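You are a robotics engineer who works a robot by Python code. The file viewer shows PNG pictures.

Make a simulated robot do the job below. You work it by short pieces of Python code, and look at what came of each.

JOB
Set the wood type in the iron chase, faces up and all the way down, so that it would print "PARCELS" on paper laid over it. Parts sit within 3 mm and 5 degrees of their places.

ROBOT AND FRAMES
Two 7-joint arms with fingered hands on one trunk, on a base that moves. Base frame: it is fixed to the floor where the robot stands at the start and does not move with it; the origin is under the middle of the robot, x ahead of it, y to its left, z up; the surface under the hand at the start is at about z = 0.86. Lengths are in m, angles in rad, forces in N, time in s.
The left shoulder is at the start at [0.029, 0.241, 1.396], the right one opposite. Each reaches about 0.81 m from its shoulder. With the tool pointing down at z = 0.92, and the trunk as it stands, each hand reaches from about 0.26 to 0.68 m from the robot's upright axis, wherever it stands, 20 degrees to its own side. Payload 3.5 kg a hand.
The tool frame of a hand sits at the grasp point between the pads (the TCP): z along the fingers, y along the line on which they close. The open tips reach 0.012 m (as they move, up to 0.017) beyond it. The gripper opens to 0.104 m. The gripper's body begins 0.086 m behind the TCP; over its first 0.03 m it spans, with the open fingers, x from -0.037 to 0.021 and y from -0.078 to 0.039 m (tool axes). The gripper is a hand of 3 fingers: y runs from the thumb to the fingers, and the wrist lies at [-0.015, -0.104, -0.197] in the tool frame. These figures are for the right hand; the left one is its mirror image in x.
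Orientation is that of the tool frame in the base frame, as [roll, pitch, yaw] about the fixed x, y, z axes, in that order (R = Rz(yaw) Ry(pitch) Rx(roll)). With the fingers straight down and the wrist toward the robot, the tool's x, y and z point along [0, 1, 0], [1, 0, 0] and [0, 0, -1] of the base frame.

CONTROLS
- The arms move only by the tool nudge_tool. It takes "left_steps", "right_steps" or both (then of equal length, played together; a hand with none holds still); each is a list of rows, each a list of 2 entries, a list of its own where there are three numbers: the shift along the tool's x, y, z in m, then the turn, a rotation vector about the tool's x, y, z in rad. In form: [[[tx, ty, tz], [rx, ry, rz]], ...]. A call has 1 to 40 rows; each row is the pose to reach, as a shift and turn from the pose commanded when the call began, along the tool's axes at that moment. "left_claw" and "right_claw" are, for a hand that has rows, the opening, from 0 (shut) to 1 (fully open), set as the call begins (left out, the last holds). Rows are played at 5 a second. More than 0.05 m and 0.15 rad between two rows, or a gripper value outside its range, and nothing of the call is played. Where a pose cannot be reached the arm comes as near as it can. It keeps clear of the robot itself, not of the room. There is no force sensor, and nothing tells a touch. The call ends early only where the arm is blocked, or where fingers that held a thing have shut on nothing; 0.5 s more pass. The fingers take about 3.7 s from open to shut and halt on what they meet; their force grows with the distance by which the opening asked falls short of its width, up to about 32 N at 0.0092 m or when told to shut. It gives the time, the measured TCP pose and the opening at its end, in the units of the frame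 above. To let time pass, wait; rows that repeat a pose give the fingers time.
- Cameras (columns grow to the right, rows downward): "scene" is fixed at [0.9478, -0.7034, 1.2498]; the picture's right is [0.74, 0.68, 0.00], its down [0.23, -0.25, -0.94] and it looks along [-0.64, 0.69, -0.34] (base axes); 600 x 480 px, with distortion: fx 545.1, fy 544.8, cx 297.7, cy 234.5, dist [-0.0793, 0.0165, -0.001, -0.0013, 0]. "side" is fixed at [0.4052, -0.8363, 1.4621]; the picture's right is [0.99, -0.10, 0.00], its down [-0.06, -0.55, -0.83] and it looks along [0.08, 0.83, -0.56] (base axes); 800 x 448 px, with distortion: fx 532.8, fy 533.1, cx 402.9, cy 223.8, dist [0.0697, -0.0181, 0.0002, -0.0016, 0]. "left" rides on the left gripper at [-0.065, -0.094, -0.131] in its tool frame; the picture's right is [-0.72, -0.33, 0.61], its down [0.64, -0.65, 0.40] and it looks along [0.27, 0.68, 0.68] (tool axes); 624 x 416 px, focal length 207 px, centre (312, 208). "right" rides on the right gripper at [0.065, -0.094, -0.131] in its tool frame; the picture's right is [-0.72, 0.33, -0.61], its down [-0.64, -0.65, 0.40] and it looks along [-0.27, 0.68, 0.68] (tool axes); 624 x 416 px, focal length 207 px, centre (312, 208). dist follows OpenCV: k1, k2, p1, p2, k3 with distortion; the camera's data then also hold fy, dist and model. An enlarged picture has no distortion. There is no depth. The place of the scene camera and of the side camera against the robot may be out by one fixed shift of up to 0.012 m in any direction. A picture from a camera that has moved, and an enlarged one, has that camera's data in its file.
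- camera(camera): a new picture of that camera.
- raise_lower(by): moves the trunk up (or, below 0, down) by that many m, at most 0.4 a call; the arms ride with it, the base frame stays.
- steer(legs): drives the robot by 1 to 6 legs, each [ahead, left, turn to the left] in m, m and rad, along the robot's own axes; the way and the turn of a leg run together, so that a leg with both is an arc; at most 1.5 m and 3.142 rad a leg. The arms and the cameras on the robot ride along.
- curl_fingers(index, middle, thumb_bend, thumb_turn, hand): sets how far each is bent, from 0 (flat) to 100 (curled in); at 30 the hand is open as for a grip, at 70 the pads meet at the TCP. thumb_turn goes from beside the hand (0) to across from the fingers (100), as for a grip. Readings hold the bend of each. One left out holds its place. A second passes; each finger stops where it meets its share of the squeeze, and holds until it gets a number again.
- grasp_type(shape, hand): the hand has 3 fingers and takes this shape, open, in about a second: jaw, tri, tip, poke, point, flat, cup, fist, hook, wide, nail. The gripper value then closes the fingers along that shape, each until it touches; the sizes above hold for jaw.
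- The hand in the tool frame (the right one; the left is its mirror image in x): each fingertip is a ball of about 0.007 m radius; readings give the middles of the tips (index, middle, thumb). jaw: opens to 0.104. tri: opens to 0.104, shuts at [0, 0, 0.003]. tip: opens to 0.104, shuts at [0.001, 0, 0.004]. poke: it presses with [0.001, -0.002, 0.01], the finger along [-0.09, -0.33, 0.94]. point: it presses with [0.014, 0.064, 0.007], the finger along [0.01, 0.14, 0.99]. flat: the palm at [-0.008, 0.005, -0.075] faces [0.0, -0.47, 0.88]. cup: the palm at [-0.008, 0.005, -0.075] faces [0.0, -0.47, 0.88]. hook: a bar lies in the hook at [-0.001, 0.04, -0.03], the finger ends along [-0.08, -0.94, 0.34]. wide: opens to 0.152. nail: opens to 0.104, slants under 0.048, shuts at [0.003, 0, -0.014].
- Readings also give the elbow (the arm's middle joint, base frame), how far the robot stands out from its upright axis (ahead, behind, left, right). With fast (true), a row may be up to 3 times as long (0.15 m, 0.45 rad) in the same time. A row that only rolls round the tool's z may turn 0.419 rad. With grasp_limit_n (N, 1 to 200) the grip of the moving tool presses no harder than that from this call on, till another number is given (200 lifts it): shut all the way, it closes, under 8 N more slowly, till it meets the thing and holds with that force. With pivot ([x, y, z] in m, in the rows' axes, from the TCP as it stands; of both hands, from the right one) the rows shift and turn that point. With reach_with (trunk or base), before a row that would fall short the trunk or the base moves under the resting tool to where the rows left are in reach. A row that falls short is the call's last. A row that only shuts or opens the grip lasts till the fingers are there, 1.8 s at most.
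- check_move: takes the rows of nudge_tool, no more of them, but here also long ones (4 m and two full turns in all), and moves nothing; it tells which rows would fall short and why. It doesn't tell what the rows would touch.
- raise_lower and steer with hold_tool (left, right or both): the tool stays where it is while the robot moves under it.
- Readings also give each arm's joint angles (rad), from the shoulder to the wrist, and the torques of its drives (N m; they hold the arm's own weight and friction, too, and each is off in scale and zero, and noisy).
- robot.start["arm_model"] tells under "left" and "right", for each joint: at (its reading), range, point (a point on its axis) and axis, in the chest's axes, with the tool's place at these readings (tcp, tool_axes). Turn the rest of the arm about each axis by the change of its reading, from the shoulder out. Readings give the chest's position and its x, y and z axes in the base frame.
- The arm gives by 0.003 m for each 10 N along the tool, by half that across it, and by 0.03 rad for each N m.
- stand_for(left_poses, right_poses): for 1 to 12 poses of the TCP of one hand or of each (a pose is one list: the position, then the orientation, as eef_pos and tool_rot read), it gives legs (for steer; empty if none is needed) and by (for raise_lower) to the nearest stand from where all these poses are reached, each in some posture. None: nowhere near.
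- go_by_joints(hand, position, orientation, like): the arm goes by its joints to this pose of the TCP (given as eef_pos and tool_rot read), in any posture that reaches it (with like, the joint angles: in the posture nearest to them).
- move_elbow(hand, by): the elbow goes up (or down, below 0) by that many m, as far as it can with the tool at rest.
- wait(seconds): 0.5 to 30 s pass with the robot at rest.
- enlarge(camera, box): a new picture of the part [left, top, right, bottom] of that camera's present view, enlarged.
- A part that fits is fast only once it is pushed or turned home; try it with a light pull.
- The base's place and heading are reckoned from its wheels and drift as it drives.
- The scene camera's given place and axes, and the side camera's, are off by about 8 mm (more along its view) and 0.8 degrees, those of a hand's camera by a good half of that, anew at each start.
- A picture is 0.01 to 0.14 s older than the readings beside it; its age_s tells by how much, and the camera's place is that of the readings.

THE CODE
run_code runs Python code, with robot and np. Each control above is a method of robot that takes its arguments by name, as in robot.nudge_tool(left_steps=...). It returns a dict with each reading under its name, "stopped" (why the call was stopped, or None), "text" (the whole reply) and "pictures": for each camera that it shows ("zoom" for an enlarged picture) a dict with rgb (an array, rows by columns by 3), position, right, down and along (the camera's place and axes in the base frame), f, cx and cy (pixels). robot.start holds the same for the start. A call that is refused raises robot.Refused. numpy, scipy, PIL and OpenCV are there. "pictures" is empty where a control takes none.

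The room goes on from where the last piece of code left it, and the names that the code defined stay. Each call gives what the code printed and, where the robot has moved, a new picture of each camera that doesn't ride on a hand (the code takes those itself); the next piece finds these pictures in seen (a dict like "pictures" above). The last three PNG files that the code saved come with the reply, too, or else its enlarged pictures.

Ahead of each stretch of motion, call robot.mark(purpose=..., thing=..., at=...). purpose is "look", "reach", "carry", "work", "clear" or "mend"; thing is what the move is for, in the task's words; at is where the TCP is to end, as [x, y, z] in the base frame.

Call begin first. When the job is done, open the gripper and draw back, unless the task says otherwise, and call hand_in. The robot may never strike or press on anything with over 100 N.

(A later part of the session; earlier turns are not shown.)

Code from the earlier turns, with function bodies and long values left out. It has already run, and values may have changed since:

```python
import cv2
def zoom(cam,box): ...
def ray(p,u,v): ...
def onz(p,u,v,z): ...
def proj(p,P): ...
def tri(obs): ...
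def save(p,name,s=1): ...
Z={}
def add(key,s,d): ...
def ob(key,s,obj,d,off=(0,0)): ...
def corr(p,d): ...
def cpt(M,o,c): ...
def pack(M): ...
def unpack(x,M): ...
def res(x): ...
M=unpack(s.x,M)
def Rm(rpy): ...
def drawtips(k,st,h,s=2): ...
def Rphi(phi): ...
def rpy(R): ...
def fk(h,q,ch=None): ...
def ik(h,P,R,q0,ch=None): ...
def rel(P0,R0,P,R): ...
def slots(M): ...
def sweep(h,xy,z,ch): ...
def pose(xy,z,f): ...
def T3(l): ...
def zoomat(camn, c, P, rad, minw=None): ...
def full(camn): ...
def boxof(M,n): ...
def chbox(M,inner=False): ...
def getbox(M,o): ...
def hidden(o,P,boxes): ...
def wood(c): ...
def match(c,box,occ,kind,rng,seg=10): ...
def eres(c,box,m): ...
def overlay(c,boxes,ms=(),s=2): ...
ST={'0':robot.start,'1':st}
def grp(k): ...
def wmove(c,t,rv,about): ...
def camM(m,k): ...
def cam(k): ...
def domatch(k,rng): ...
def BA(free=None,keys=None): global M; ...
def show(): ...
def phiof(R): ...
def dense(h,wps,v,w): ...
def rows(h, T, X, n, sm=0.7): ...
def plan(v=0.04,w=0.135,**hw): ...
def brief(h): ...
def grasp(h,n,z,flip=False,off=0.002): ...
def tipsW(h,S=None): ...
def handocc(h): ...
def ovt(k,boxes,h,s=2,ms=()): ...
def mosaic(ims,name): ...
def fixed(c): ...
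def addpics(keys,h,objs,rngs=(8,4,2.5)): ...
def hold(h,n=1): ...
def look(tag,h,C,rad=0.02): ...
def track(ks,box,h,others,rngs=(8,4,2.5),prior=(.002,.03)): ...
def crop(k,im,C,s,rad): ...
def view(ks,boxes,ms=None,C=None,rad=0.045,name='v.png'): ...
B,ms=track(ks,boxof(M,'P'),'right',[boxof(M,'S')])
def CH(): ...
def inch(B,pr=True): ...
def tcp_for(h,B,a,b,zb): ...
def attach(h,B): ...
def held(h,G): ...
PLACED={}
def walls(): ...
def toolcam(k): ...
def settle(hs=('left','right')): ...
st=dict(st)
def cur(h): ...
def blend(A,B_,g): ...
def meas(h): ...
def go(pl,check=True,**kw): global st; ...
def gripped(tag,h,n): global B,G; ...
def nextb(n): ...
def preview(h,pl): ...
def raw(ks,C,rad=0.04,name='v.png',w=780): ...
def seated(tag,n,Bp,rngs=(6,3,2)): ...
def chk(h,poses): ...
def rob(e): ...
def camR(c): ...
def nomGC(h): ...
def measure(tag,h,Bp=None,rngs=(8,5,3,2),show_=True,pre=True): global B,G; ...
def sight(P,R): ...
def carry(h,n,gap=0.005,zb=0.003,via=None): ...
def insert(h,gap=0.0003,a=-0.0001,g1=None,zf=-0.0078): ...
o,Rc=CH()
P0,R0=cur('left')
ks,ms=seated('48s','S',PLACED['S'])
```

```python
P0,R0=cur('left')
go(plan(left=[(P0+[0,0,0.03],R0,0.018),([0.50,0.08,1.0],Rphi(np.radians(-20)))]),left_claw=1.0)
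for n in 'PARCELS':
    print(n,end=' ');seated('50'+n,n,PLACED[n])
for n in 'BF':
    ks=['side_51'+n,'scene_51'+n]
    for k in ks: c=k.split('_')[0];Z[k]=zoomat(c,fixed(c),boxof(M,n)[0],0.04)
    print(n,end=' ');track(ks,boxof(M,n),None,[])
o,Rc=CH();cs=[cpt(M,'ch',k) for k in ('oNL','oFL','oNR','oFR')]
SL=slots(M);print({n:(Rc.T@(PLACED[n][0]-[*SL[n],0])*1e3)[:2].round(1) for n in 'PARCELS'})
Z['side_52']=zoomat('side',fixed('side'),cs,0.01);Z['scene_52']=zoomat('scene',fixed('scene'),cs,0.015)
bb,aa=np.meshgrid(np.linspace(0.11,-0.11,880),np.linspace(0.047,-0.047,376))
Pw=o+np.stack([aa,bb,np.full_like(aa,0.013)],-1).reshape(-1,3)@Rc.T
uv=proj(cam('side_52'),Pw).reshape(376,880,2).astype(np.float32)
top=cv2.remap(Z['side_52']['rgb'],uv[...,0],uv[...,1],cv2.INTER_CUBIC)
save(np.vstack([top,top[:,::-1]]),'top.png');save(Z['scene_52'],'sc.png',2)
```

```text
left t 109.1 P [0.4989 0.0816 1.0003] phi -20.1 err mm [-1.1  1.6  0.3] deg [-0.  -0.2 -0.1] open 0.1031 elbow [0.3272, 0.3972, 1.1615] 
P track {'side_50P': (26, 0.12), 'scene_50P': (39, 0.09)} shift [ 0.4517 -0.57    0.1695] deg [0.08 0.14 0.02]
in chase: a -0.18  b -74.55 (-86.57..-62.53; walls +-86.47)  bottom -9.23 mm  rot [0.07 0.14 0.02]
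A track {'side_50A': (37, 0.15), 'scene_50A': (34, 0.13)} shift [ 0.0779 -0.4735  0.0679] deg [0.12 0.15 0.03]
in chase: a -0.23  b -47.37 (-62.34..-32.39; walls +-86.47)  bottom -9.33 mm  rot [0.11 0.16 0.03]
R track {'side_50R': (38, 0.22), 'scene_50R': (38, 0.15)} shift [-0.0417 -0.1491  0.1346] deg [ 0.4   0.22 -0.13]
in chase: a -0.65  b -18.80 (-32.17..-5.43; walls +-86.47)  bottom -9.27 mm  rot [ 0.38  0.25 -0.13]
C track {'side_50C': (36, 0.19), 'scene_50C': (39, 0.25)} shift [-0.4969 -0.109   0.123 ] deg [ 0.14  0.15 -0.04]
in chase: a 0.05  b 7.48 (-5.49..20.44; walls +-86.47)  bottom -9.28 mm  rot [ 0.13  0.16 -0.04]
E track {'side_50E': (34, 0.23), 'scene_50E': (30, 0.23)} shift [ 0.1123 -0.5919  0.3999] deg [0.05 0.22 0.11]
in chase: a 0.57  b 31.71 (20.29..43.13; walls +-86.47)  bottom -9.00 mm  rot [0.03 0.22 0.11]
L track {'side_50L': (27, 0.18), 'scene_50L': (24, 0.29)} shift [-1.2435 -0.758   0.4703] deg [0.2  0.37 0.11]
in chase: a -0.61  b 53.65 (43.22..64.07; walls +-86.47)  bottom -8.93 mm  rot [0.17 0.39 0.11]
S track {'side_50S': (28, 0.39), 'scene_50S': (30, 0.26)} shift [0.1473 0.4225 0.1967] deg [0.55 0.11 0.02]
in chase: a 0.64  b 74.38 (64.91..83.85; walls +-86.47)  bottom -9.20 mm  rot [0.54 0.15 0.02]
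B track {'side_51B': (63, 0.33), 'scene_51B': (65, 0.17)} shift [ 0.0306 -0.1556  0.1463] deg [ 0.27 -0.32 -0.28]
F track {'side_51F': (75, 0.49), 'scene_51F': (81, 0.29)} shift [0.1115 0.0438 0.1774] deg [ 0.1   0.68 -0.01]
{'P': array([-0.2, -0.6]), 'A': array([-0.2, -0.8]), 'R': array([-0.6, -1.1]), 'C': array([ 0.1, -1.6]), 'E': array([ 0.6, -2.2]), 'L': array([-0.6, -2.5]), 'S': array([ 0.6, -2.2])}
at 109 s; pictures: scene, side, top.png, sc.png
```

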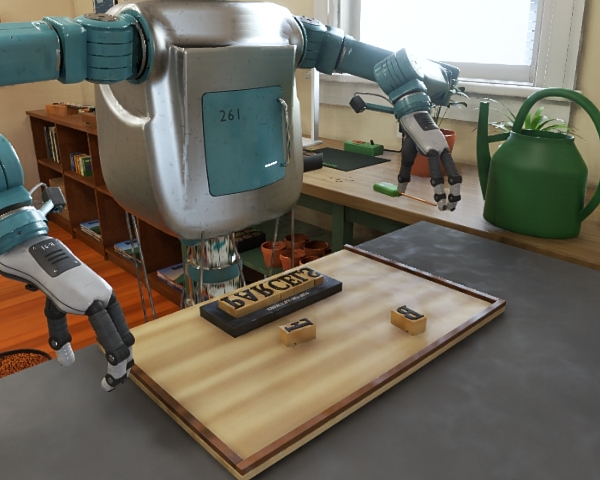

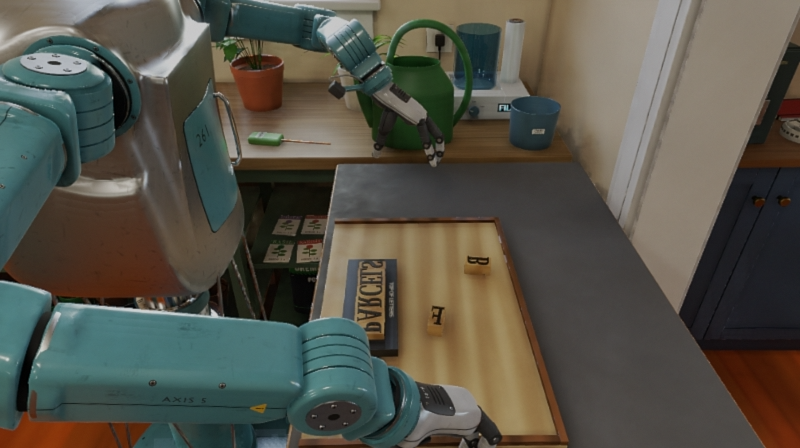

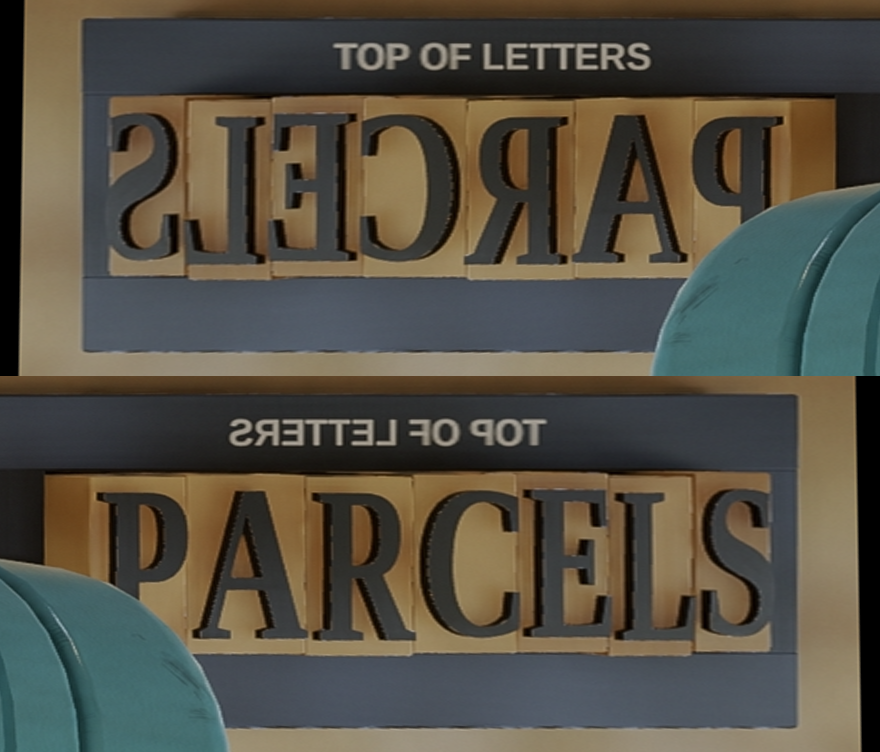

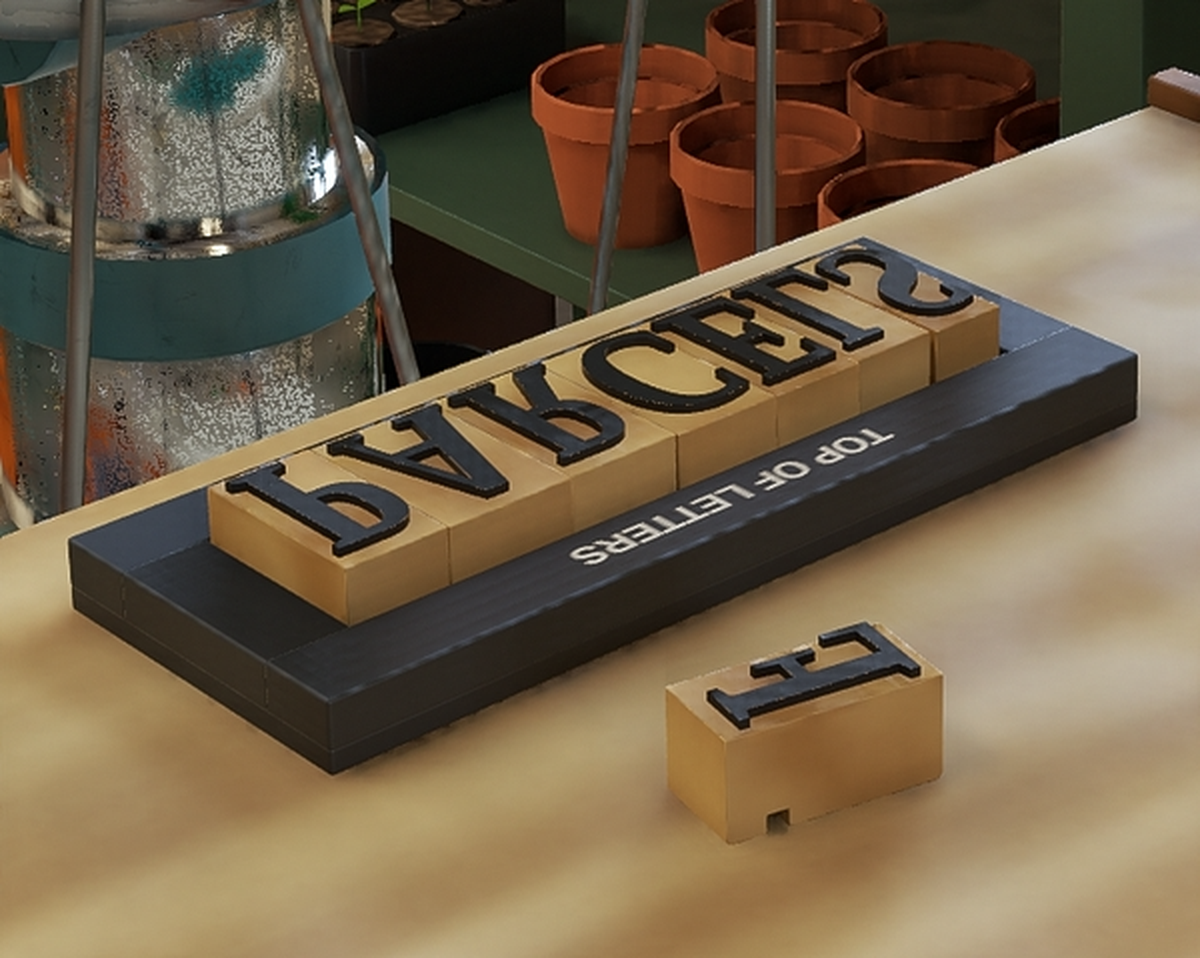

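```python
_,cl=full('left');ST['53']=st
pts=[PLACED['S'][0],PLACED['L'][0],cpt(M,'ch','iNL'),cpt(M,'ch','iFL')]
Z['left_53']=zoomat('left',cl,pts,0.015);Z['scene_53']=zoomat('scene',fixed('scene'),pts,0.015)
save(Z['left_53'],'a.png',2)
c=cam('scene_53');C=o+Rc@[0.023,0.065,0.004];uv=proj(c,C)[0];f=6
A=np.array([[f,0,600-(uv[0]-.5)*f],[0,f,350-(uv[1]-.5)*f]]);im=cv2.warpAffine(c['rgb'],A,(1200,700),flags=cv2.INTER_CUBIC)
for b in range(40,92):
    p=(proj(c,o+Rc@[M['ch'][3]/2,b/1000,0])[0]-uv)*f+[600,350];q=p+[0,30 if b%5==0 else 12]
    cv2.line(im,tuple(p.round().astype(int)),tuple(q.round().astype(int)),(0,255,255),1)
    if b%5==0: cv2.putText(im,str(b),(int(q[0])-10,int(q[1])+16),0,0.5,(0,255,255),1)
save(im,'b.png')
```

```text
at 109 s; pictures: a.png, b.png
```

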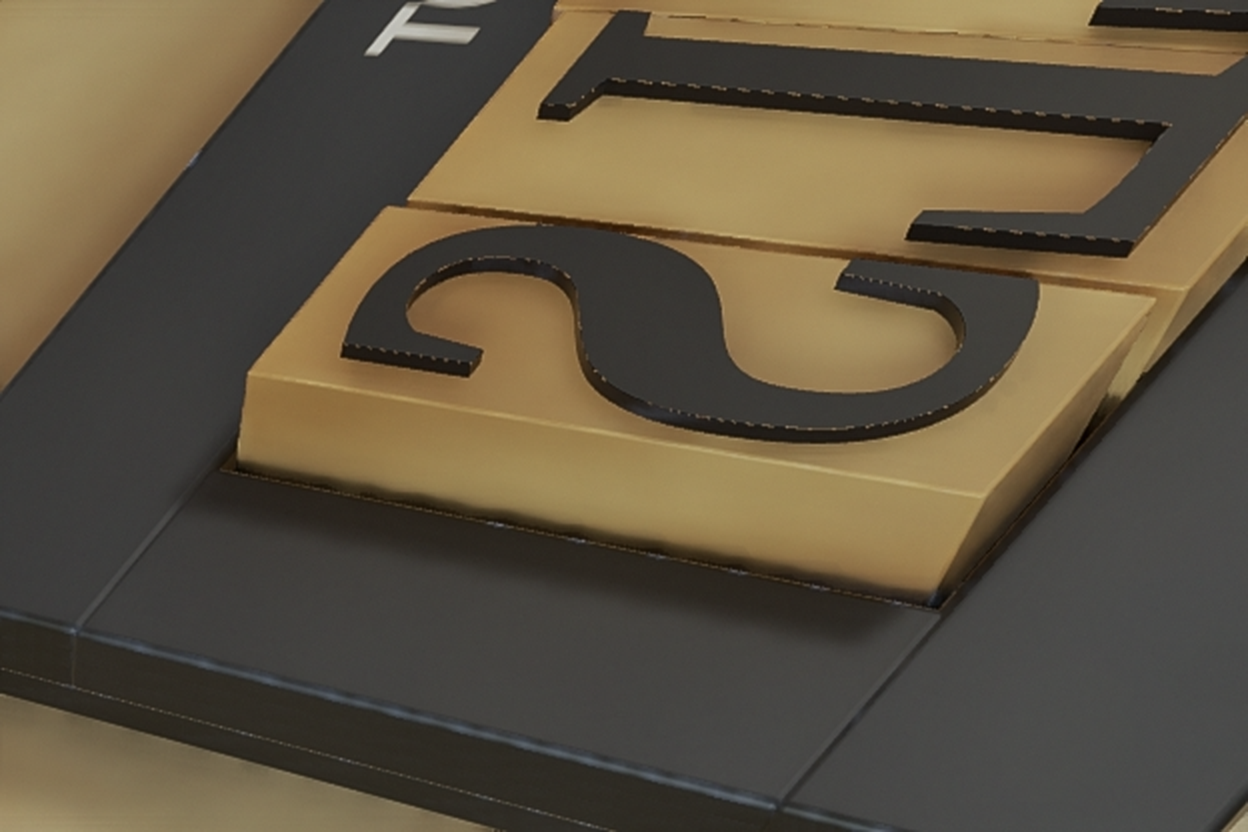

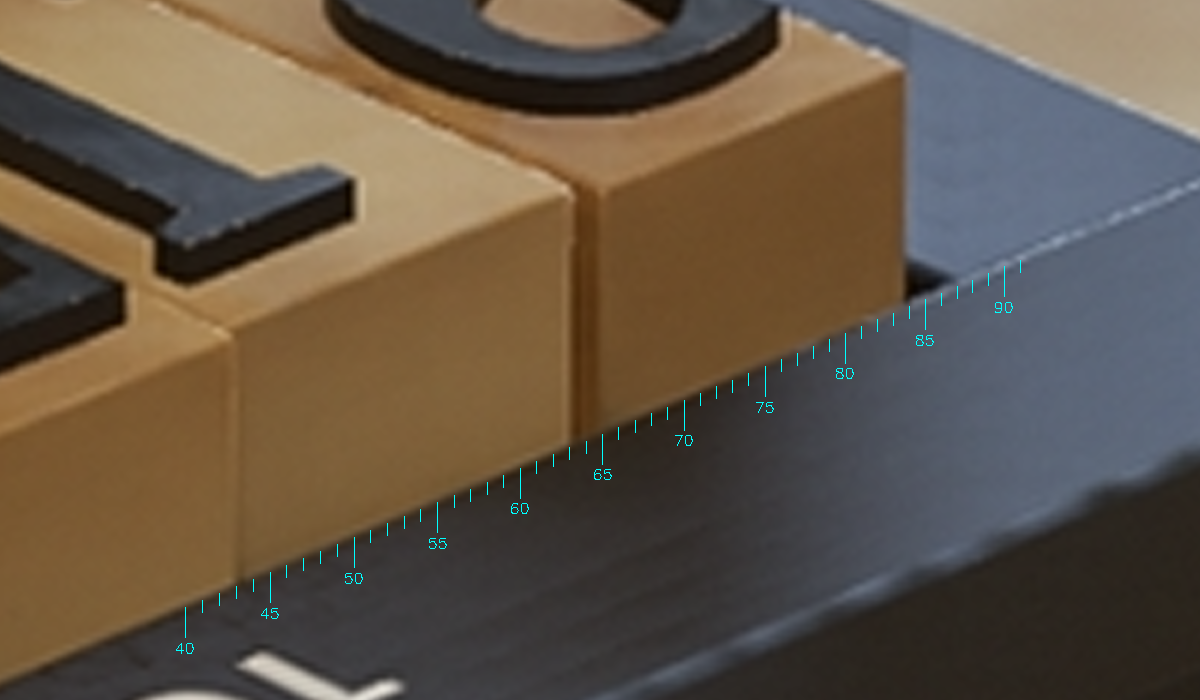

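Request:
hand_in()

```text
Handed in.
```

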